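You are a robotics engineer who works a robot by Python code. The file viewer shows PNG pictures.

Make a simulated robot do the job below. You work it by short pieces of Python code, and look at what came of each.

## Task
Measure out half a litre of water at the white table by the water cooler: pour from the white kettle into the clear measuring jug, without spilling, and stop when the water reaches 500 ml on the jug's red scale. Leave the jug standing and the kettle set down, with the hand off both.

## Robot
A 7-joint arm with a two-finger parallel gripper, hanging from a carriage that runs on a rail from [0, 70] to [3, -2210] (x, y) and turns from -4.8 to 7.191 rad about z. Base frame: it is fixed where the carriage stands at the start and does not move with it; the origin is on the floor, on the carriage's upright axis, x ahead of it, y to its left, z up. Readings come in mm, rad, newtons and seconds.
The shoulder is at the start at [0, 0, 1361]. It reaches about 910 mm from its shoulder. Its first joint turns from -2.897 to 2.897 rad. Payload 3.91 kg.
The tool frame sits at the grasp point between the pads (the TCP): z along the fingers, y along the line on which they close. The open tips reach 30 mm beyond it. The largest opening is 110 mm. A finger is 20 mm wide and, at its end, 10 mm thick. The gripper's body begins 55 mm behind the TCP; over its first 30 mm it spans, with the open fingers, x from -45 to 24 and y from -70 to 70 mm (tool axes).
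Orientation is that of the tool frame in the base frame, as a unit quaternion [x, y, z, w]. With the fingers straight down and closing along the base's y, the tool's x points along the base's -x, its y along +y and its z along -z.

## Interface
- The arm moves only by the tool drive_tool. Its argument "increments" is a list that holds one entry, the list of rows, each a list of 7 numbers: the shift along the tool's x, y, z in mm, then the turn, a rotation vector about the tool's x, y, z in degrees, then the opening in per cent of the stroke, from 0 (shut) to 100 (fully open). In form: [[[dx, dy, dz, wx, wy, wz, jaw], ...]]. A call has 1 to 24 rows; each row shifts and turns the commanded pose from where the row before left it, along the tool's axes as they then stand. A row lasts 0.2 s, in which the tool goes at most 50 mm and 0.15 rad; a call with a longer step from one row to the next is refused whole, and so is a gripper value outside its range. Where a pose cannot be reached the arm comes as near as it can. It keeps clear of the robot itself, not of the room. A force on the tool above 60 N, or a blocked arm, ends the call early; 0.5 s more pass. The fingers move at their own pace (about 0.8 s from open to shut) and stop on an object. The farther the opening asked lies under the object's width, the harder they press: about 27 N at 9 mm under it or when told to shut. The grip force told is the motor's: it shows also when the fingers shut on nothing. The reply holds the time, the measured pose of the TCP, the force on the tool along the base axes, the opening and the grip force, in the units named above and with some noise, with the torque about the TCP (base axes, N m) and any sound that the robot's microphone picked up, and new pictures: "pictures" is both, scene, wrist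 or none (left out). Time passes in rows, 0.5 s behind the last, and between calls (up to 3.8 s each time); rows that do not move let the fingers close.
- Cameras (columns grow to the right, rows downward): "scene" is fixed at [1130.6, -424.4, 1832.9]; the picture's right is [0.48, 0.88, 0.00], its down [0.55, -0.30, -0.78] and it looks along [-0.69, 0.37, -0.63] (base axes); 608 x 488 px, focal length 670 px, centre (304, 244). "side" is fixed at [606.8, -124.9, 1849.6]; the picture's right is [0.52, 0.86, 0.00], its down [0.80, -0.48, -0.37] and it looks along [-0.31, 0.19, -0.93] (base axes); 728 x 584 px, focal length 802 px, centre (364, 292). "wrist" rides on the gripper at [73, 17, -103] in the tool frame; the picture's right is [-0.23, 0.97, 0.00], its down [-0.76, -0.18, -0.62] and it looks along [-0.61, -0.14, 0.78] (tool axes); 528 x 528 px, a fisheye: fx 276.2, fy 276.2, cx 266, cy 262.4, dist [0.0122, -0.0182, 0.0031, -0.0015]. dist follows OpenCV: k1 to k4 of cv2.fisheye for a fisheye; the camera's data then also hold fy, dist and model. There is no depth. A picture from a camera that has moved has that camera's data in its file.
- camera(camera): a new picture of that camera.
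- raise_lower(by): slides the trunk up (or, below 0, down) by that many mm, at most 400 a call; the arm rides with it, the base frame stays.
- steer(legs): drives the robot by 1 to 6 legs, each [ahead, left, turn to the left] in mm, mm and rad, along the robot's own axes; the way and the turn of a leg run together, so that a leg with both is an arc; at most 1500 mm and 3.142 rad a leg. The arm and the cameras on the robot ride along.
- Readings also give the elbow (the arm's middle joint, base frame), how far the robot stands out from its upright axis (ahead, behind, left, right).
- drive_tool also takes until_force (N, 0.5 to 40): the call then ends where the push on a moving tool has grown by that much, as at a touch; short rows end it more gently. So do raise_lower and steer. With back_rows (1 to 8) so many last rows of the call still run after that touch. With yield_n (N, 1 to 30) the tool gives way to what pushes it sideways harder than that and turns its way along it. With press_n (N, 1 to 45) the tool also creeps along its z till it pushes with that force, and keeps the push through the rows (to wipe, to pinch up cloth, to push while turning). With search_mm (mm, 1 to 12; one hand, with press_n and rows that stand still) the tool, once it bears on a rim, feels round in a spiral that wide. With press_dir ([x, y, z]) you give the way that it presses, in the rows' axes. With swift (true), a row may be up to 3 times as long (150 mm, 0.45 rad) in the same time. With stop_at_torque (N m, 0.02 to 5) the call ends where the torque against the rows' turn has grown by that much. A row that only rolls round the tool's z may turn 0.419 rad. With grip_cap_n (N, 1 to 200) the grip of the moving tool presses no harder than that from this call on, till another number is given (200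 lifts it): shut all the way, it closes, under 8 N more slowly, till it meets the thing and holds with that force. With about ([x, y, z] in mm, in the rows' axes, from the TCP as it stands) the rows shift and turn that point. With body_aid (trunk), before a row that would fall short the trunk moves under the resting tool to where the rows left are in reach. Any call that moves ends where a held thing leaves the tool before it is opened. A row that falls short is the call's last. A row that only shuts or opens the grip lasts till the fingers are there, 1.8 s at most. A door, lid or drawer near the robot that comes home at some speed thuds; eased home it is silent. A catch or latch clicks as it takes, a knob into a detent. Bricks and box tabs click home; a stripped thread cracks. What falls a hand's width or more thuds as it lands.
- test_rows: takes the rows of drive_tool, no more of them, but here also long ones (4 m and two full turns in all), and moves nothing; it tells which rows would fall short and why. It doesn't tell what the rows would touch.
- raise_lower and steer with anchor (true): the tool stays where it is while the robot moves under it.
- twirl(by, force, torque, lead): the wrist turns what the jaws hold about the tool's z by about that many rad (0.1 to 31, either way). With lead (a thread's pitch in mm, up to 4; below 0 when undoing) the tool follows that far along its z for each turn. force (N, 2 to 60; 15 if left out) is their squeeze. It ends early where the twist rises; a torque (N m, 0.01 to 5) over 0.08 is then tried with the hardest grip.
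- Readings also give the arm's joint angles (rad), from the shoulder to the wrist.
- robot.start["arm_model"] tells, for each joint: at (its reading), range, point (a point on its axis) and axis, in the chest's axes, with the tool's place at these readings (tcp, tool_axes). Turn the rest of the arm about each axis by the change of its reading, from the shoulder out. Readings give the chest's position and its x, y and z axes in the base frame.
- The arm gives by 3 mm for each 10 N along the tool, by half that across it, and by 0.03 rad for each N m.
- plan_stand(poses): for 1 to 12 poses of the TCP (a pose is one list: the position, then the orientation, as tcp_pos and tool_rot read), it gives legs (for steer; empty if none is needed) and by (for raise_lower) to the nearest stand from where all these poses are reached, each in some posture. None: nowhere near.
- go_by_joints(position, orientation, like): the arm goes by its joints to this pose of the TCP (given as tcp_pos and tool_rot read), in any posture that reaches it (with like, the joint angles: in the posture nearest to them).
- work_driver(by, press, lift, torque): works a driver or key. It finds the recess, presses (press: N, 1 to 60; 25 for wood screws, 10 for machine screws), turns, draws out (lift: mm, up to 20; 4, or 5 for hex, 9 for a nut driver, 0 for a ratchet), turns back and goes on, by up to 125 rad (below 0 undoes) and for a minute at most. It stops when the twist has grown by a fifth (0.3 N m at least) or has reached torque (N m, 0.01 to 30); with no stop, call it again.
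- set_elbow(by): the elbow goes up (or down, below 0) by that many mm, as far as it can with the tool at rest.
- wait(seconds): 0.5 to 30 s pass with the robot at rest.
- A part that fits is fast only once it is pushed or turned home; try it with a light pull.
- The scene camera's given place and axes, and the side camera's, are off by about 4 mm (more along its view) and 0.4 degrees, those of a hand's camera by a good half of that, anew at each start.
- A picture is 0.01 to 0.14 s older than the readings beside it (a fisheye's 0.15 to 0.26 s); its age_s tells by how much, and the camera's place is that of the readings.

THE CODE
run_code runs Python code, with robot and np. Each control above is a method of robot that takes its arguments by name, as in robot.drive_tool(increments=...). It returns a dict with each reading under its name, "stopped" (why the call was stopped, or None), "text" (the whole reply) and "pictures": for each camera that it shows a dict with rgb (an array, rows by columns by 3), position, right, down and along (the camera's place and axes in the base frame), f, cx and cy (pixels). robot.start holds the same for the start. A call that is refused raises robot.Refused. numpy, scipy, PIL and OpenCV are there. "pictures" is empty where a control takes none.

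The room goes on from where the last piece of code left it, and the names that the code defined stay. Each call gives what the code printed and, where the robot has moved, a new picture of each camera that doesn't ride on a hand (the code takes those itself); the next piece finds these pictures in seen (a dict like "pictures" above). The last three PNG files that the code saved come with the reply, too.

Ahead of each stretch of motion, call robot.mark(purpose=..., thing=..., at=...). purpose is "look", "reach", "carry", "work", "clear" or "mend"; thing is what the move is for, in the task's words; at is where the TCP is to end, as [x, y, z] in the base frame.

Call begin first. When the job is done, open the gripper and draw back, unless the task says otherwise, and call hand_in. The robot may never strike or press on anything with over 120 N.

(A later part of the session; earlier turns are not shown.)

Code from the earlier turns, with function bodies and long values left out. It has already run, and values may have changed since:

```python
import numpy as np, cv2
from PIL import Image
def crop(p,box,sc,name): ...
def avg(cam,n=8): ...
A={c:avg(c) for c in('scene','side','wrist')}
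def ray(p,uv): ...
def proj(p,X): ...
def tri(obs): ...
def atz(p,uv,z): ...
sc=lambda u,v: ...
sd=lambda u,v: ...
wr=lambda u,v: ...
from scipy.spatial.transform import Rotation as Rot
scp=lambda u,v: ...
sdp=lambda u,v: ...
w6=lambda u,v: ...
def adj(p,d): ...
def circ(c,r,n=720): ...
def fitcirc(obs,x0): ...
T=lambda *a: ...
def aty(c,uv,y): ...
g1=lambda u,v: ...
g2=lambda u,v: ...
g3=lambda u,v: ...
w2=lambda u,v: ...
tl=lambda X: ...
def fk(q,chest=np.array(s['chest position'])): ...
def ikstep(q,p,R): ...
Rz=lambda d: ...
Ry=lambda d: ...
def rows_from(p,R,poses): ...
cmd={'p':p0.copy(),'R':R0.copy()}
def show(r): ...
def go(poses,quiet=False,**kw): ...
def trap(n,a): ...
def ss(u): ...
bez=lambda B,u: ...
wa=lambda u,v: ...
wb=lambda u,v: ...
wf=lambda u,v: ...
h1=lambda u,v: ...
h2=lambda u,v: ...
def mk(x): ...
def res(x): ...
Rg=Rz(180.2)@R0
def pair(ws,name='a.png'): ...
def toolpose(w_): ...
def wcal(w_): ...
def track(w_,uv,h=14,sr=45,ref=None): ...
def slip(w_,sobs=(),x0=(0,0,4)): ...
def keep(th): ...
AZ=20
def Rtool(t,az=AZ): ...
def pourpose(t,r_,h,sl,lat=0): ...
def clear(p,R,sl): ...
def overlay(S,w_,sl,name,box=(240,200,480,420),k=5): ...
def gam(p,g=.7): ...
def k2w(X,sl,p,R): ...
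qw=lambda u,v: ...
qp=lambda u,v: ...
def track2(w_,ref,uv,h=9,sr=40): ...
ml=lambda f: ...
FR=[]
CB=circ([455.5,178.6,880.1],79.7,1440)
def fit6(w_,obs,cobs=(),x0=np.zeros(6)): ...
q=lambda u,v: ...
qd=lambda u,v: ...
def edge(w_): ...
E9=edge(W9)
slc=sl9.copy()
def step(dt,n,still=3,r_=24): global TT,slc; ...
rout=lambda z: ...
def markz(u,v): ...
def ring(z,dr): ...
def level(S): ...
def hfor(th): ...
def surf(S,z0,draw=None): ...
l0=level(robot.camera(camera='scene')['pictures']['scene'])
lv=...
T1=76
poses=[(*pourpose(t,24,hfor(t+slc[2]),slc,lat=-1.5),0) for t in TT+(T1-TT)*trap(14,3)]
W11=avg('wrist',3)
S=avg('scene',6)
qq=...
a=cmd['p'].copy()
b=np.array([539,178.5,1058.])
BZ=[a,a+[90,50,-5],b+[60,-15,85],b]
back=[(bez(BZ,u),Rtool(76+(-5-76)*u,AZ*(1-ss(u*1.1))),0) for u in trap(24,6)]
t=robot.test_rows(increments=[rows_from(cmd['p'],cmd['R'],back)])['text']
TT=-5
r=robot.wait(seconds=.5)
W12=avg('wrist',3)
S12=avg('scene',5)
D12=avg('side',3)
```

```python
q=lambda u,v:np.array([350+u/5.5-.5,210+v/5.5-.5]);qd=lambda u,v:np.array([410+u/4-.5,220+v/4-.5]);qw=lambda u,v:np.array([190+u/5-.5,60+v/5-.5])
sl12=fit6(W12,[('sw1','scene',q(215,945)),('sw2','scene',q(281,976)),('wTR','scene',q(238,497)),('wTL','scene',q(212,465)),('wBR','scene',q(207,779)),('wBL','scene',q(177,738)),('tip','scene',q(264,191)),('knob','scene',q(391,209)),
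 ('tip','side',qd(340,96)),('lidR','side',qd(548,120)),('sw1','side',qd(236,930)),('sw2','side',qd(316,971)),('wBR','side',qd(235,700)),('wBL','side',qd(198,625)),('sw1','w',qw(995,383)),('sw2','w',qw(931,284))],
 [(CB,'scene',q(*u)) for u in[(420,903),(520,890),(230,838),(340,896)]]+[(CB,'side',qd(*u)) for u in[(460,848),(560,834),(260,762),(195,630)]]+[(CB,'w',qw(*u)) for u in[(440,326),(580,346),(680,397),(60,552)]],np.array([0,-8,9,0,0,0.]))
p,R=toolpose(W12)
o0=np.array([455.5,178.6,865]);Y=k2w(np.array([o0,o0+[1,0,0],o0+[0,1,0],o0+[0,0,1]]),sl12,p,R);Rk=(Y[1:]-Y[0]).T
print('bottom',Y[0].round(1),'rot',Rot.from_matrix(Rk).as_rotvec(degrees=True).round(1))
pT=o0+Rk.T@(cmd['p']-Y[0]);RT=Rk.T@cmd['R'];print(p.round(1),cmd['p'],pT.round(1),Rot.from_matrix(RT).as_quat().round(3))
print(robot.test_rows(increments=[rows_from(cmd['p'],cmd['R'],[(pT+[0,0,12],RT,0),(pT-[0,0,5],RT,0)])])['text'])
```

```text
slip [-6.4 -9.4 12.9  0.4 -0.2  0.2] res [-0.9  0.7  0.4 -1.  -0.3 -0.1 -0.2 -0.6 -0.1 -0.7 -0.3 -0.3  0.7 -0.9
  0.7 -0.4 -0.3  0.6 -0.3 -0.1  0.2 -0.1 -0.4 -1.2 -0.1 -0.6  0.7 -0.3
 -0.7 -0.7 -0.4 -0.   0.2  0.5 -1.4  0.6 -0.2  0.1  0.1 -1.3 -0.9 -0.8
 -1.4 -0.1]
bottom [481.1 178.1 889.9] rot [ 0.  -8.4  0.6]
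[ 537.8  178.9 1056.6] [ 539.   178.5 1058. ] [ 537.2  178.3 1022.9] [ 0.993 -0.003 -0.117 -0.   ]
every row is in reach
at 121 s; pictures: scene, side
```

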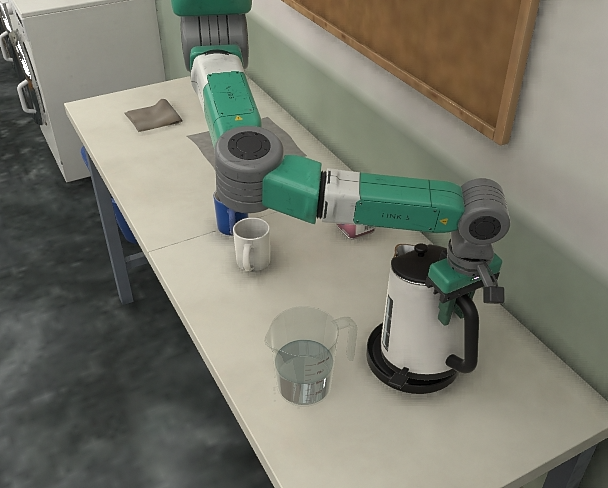

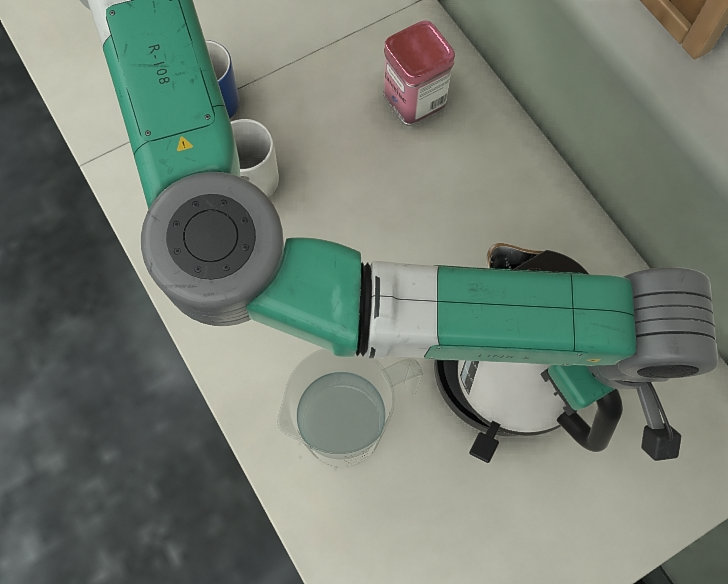

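```python
def swtrack(w_):
    return track2(w_,W12,(370,134),h=22,sr=40)
wn=robot.camera(camera='wrist')['pictures']['wrist'];print(swtrack(wn))
from scipy.spatial.transform import Slerp
def line(b,Rb,n,j0=0,j1=0,a_=3):
    a=cmd['p'].copy();sp=Slerp([0,1],Rot.from_matrix([cmd['R'],Rb]))
    return [(a+(b-a)*u,sp(min(u,1)).as_matrix(),j0+(j1-j0)*u) for u in trap(n,a_)]
robot.mark(purpose='carry',thing='white kettle',at=pT.round().tolist())
r=go(line(pT+[0,0,15],Ry(.8)@RT,8))
W13=avg('wrist',2);S13=avg('scene',4);D13=avg('side',3);print(swtrack(W13))
crop(gam(S13),(350,210,520,410),5.5,'a.png')
crop(gam(D13),(410,220,690,480),4,'b.png')
crop(gam(W13),(190,60,420,290),5,'c.png')
```

```text
(array([ 6.34058379e-05, -6.89421780e-03]), np.float32(0.9998898))
t 122.6 p [535.2, 178.6, 1037.0] rot [0.993, -0.003, -0.122, -0.001] F [-0.1, -0.3, -8.7] T [-0.01, -0.44, 0.01] w 24.0 26.8 stop None
(array([ 0.00955003, -0.08305129]), np.float32(0.98722535))
at 123 s; pictures: scene, side, a.png, b.png, c.png
```

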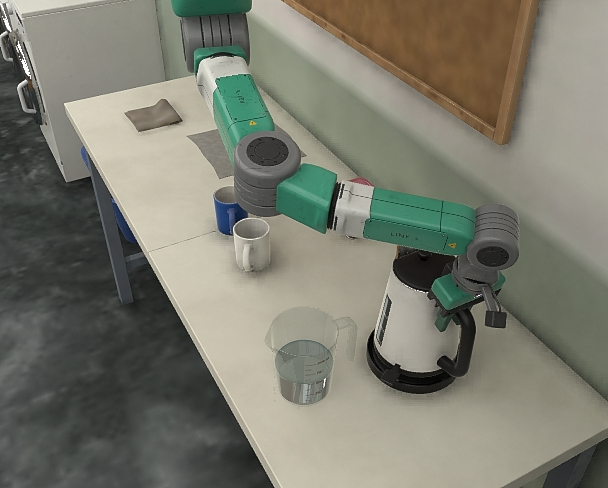

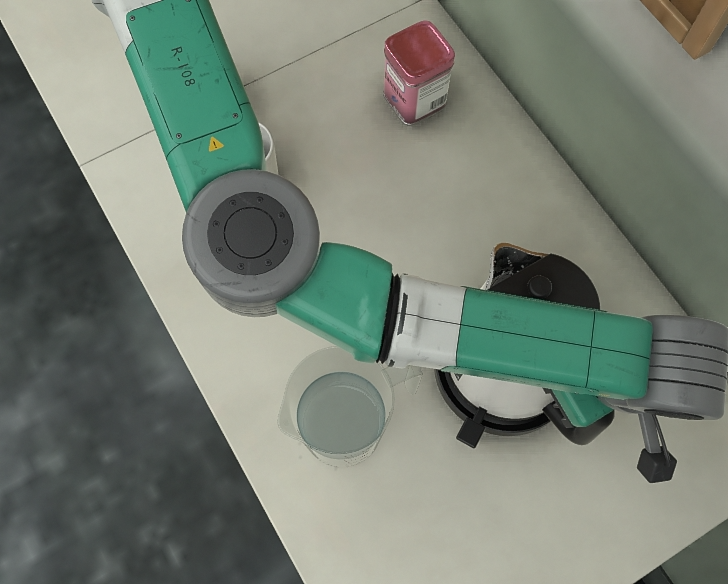

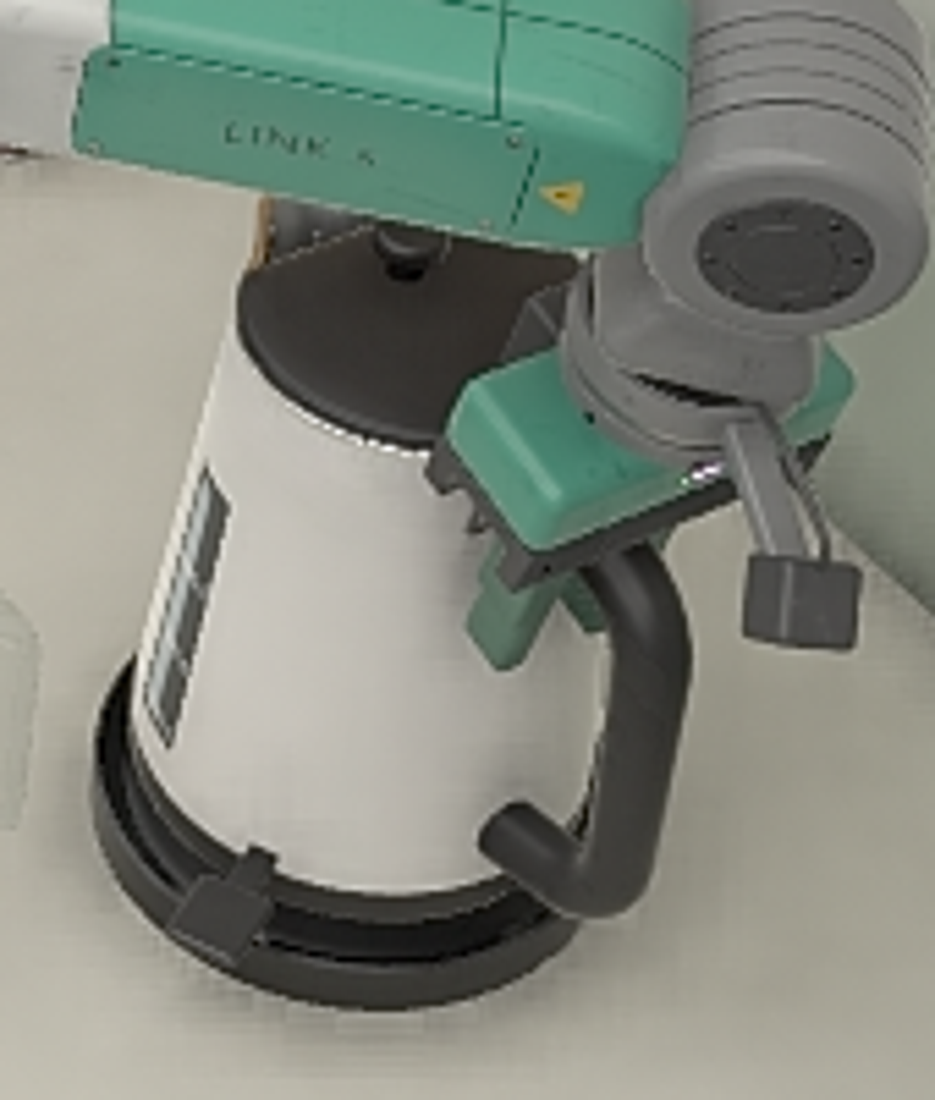

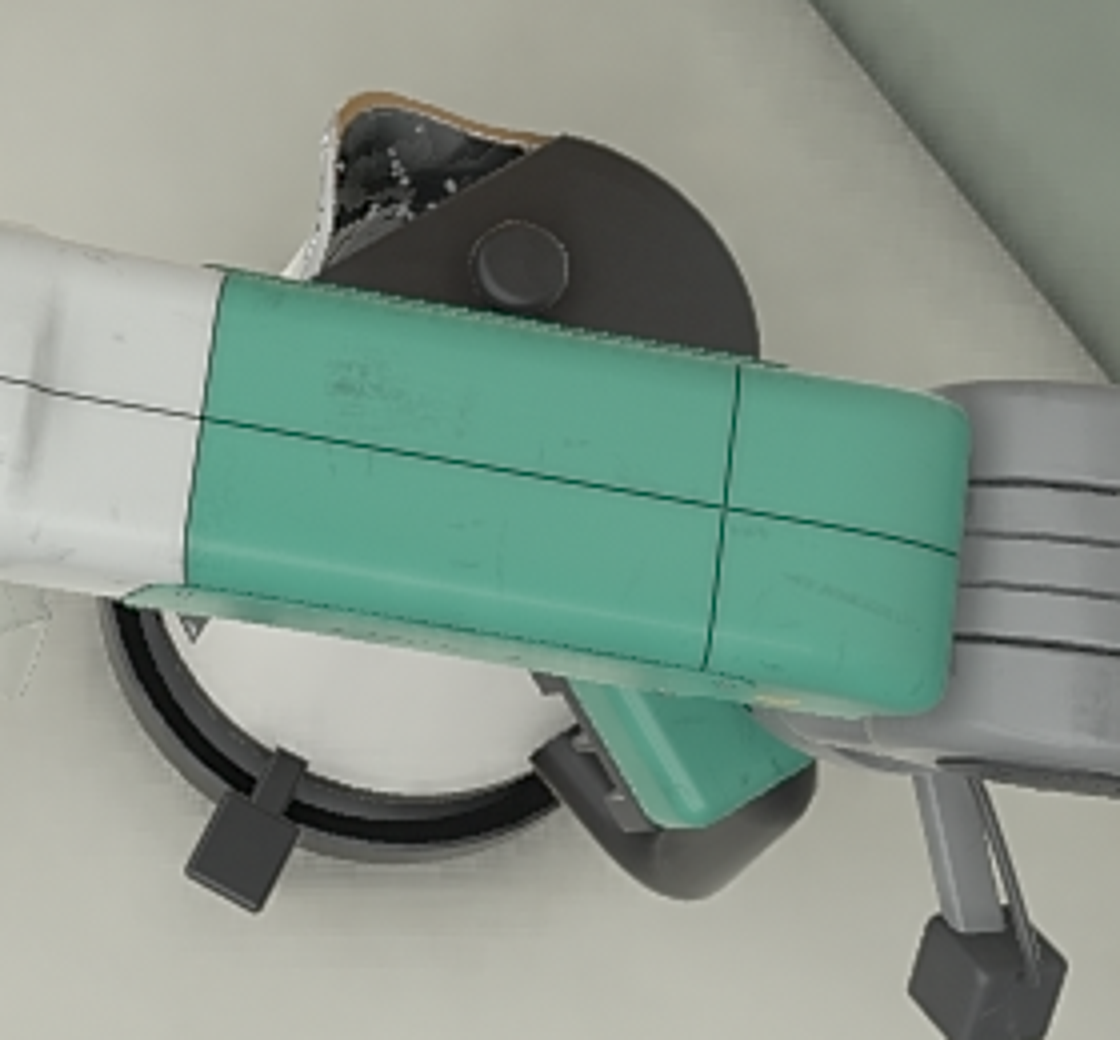

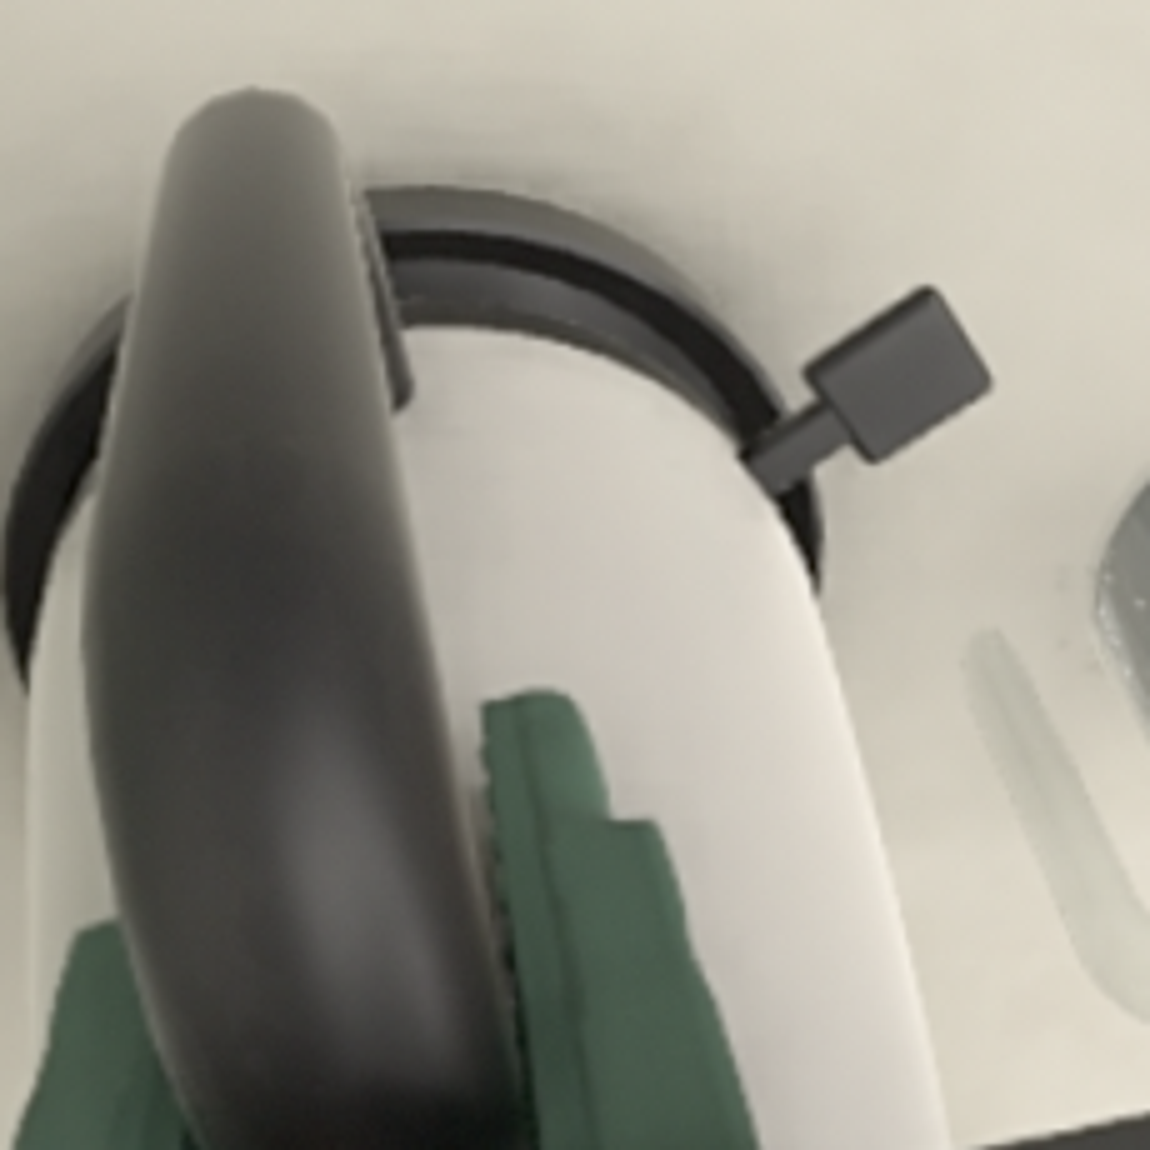

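```python
a=cmd['p'].copy()
poses=[(a+[.7*min(i/3,1),-.4*min(i/3,1),-2*i],Ry(.8*max(0,1-i/3))@RT,0) for i in range(1,11)]
r=go(poses,until_force=8);print(r['text'])
if r['stopped']: cmd['p'][2]=r['tcp_pos'][2]
S14=avg('scene',3);D14=avg('side',3)
im=Image.new('RGB',(1400,800))
for i,S_ in enumerate((A['scene'],S14)): im.paste(Image.fromarray(gam(S_)['rgb'].astype(np.uint8)).crop((355,245,495,405)).resize((700,800),Image.BICUBIC),(700*i,0))
im.save('a.png')
```

```text
t 129.8 p [538.2, 177.2, 1021.5] rot [0.993, -0.002, -0.119, -0.001] F [0.1, 0.0, -7.8] T [-0.05, -0.43, 0.02] w 24.0 27.1 stop stopped in row 10: the force on the tool changed by as much as was asked; the commanded pose now lies on the row's line, as far along as the tool got
time_s: 129.8
tcp_pos: [538.2, 177.2, 1021.5]
tool_rot: [0.993, -0.002, -0.119, -0.001]
wrist_force: [0.1, 0.0, -7.8]
torque: [-0.05, -0.43, 0.02]
width: 24.0
finger_force: 27.1
joint angles: [0.288, 1.335, -1.614, 1.152, 1.555, -1.588, -2.267]
elbow: [342.2, -64.6, 1273.4]
joints allow a turn about the tool's z of: [5.236, -0.698]
trunk travel left (down, up): [-282.0, 298.0]
robot x, y, heading: [-1.2, 0.9, 0.0]
stands out: [662.0, 94.0, 233.0, 134.0]
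chest position: [0.3, 0.1, 1360.6]
chest axes: [[1.0, 0.0, -0.0004], [0.0, 1.0, -0.0001], [0.0004, 0.0001, 1.0]]
stopped in row 10: the force on the tool changed by as much as was asked; the commanded pose now lies on the row's line, as far along as the tool got
at 130 s; pictures: scene, side, a.png
```

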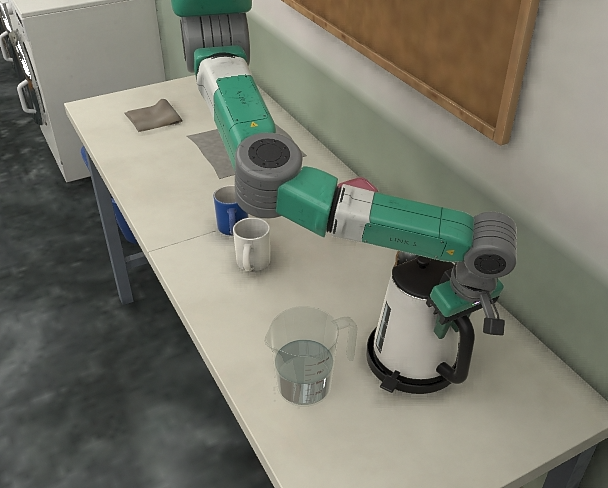

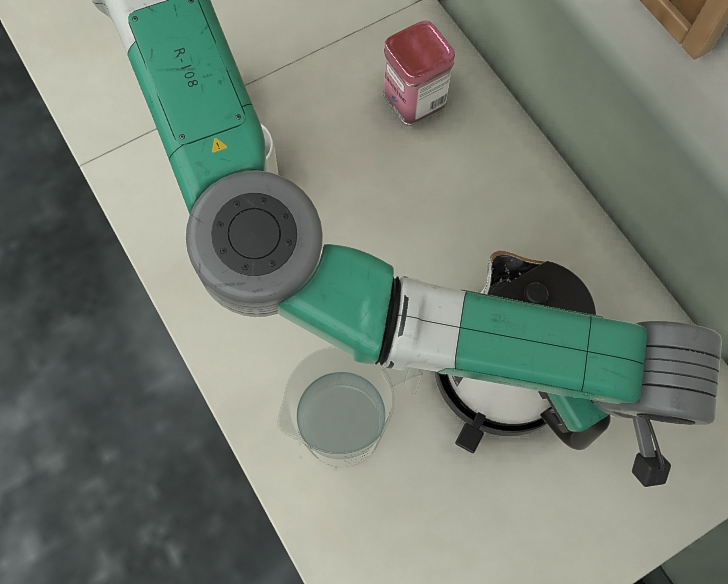

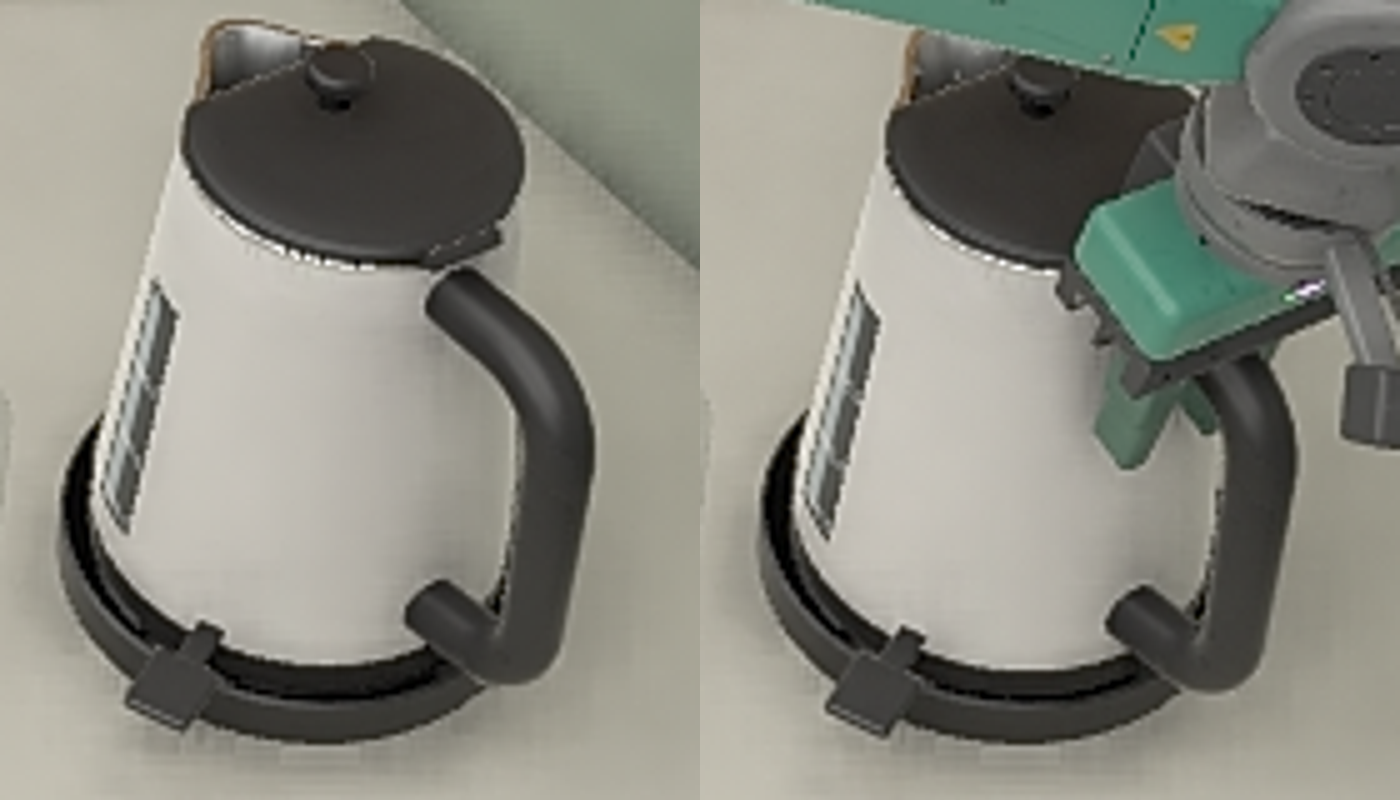

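```python
a=cmd['p'].copy()-[0,0,2];end=np.array([530,150,1230.])
robot.mark(purpose='clear',thing='white kettle',at=end.tolist())
r=go([(a,RT,0),(a,RT,52)])
if r['width']>45 and not r['stopped']:
    BZ=[a,a-RT[:,2]*90+[8,0,0],end+[15,20,-60],end]
    sp=Slerp([0,1],Rot.from_matrix([RT,Rg]))
    r=go([(bez(BZ,u),sp(float(ss((u-.3)/.7))).as_matrix(),52+48*float(ss(u))) for u in trap(11,4)],pictures='wrist');print(r['text'])
S15=avg('scene',6);D15=avg('side',6);W15=avg('wrist',4)
print(level(S15));x,P=surf(S15,level(S15)[0]+1)
crop(S15,(250,230,490,420),5,'a.png');crop(D15,(260,230,630,490),3.5,'b.png');crop(W15,(200,60,528,320),3.6,'c.png')
```

```text
t 131.1 p [536.3, 177.0, 1018.9] rot [0.993, -0.002, -0.118, -0.001] F [0.2, -1.0, 0.1] T [-0.04, 0.01, 0.01] w 56.9 0.0 stop None
t 133.8 p [529.8, 150.1, 1228.4] rot [1.0, 0.002, -0.001, 0.0] F [0.8, -0.4, -0.4] T [0.02, -0.03, -0.01] w 108.8 0.1 stop None
time_s: 133.8
tcp_pos: [529.8, 150.1, 1228.4]
tool_rot: [1.0, 0.002, -0.001, 0.0]
wrist_force: [0.8, -0.4, -0.4]
torque: [0.02, -0.03, -0.01]
width: 108.8
finger_force: 0.1
joint angles: [0.478, 1.642, -1.431, 1.536, 1.635, -1.712, -2.079]
elbow: [332.0, -129.3, 1382.1]
joints allow a turn about the tool's z of: [5.061, -0.873]
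trunk travel left (down, up): [-282.0, 298.0]
robot x, y, heading: [-1.2, 0.9, 0.0]
stands out: [630.0, 96.0, 219.0, 202.0]
chest position: [-0.4, 0.1, 1353.3]
chest axes: [[1.0, 0.0, 0.0], [0.0, 1.0, 0.0], [0.0, 0.0, 1.0]]
(np.float64(913.0), 477, np.float64(0.3))
z,r,lat [914.33  52.48   1.25] ml 489.0 rms 0.64
at 135 s; pictures: scene, side, a.png, b.png, c.png
```

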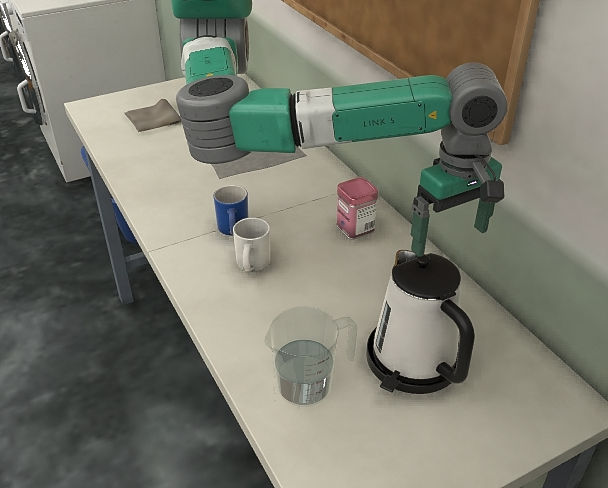

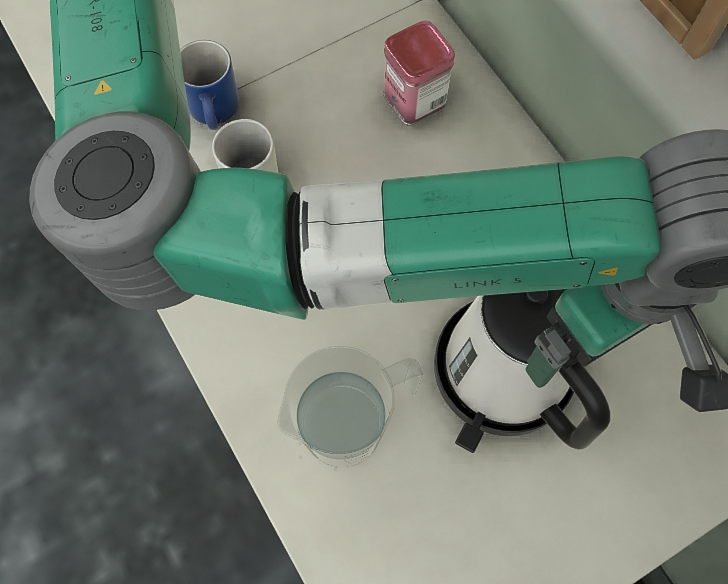

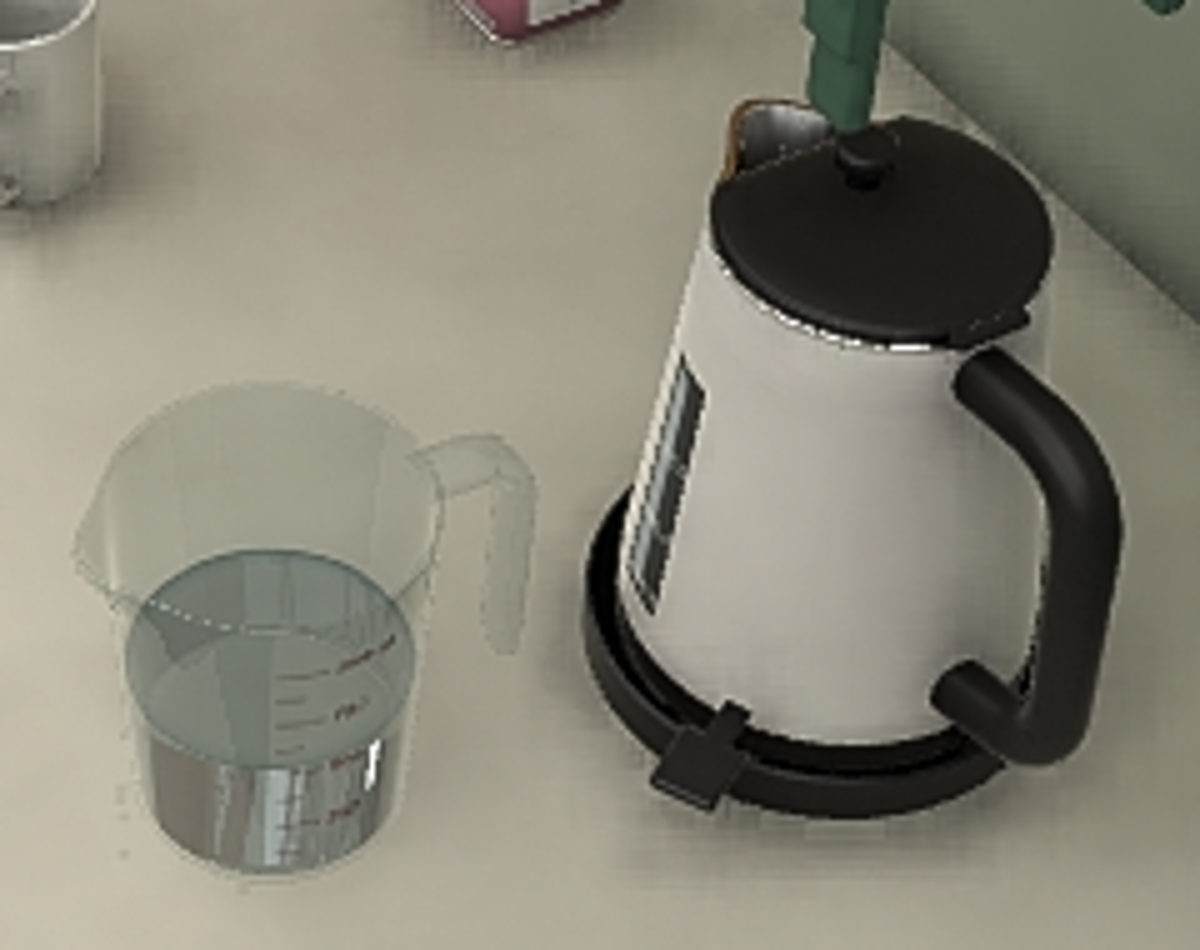

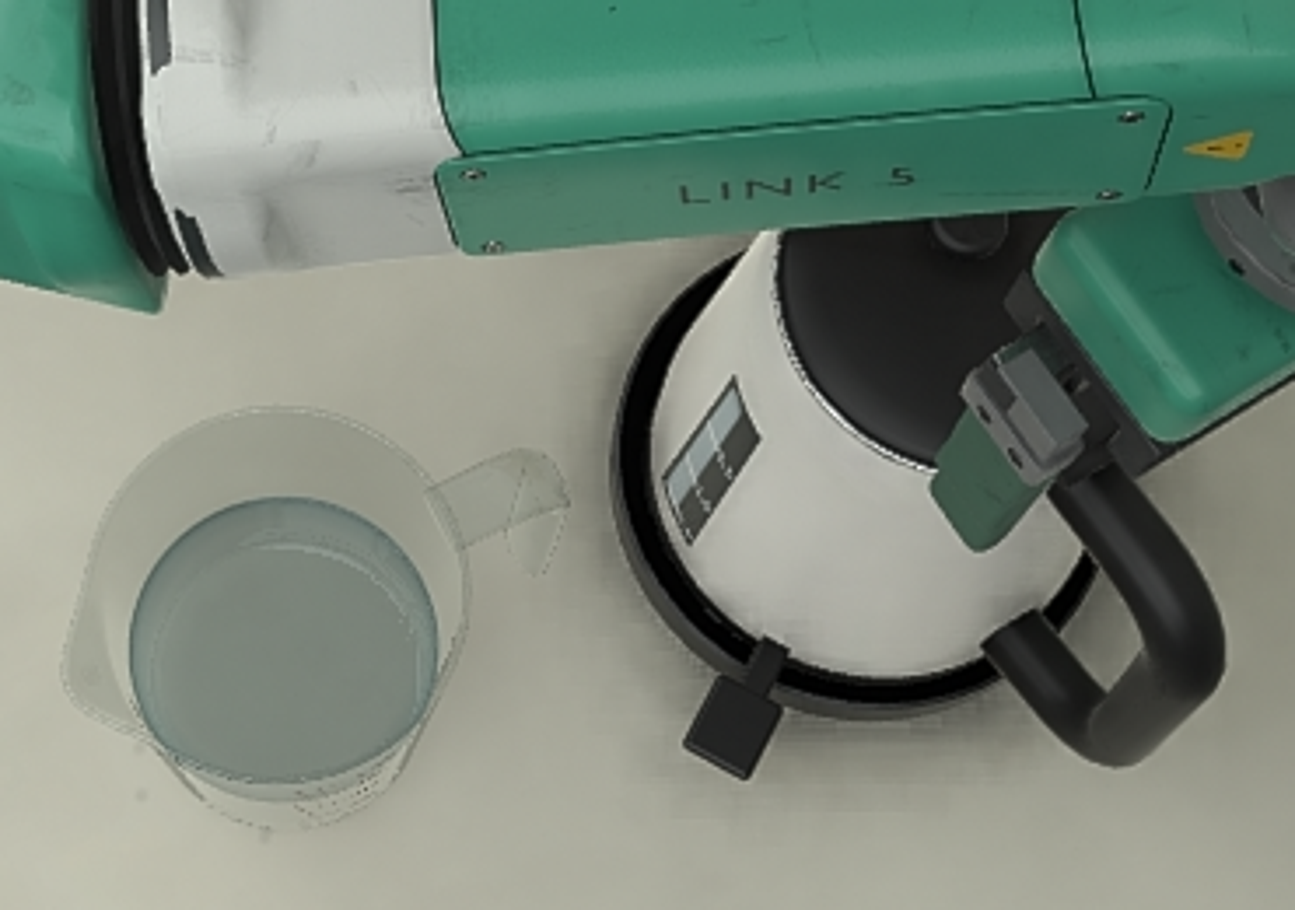

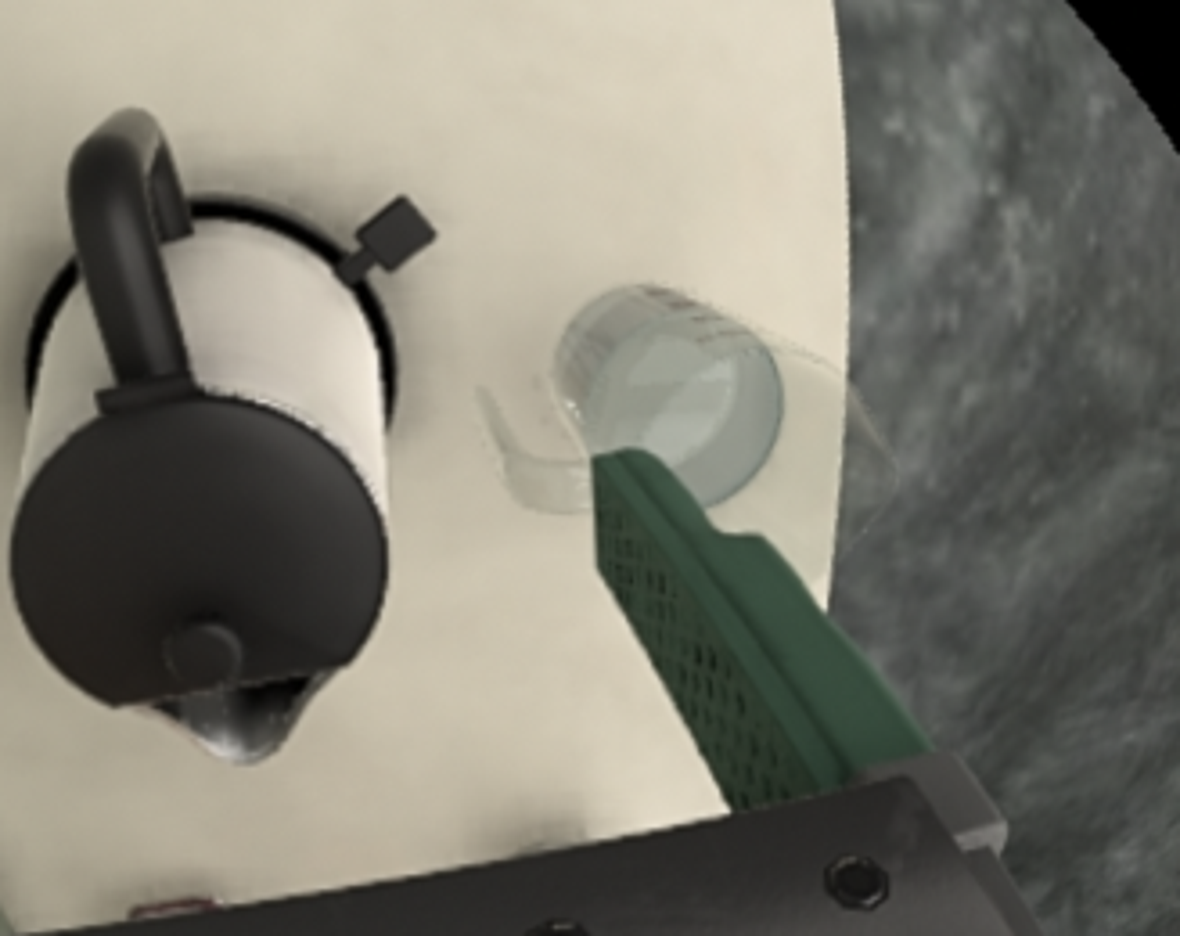

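Request:
hand_in()

```text
Handed in.
```

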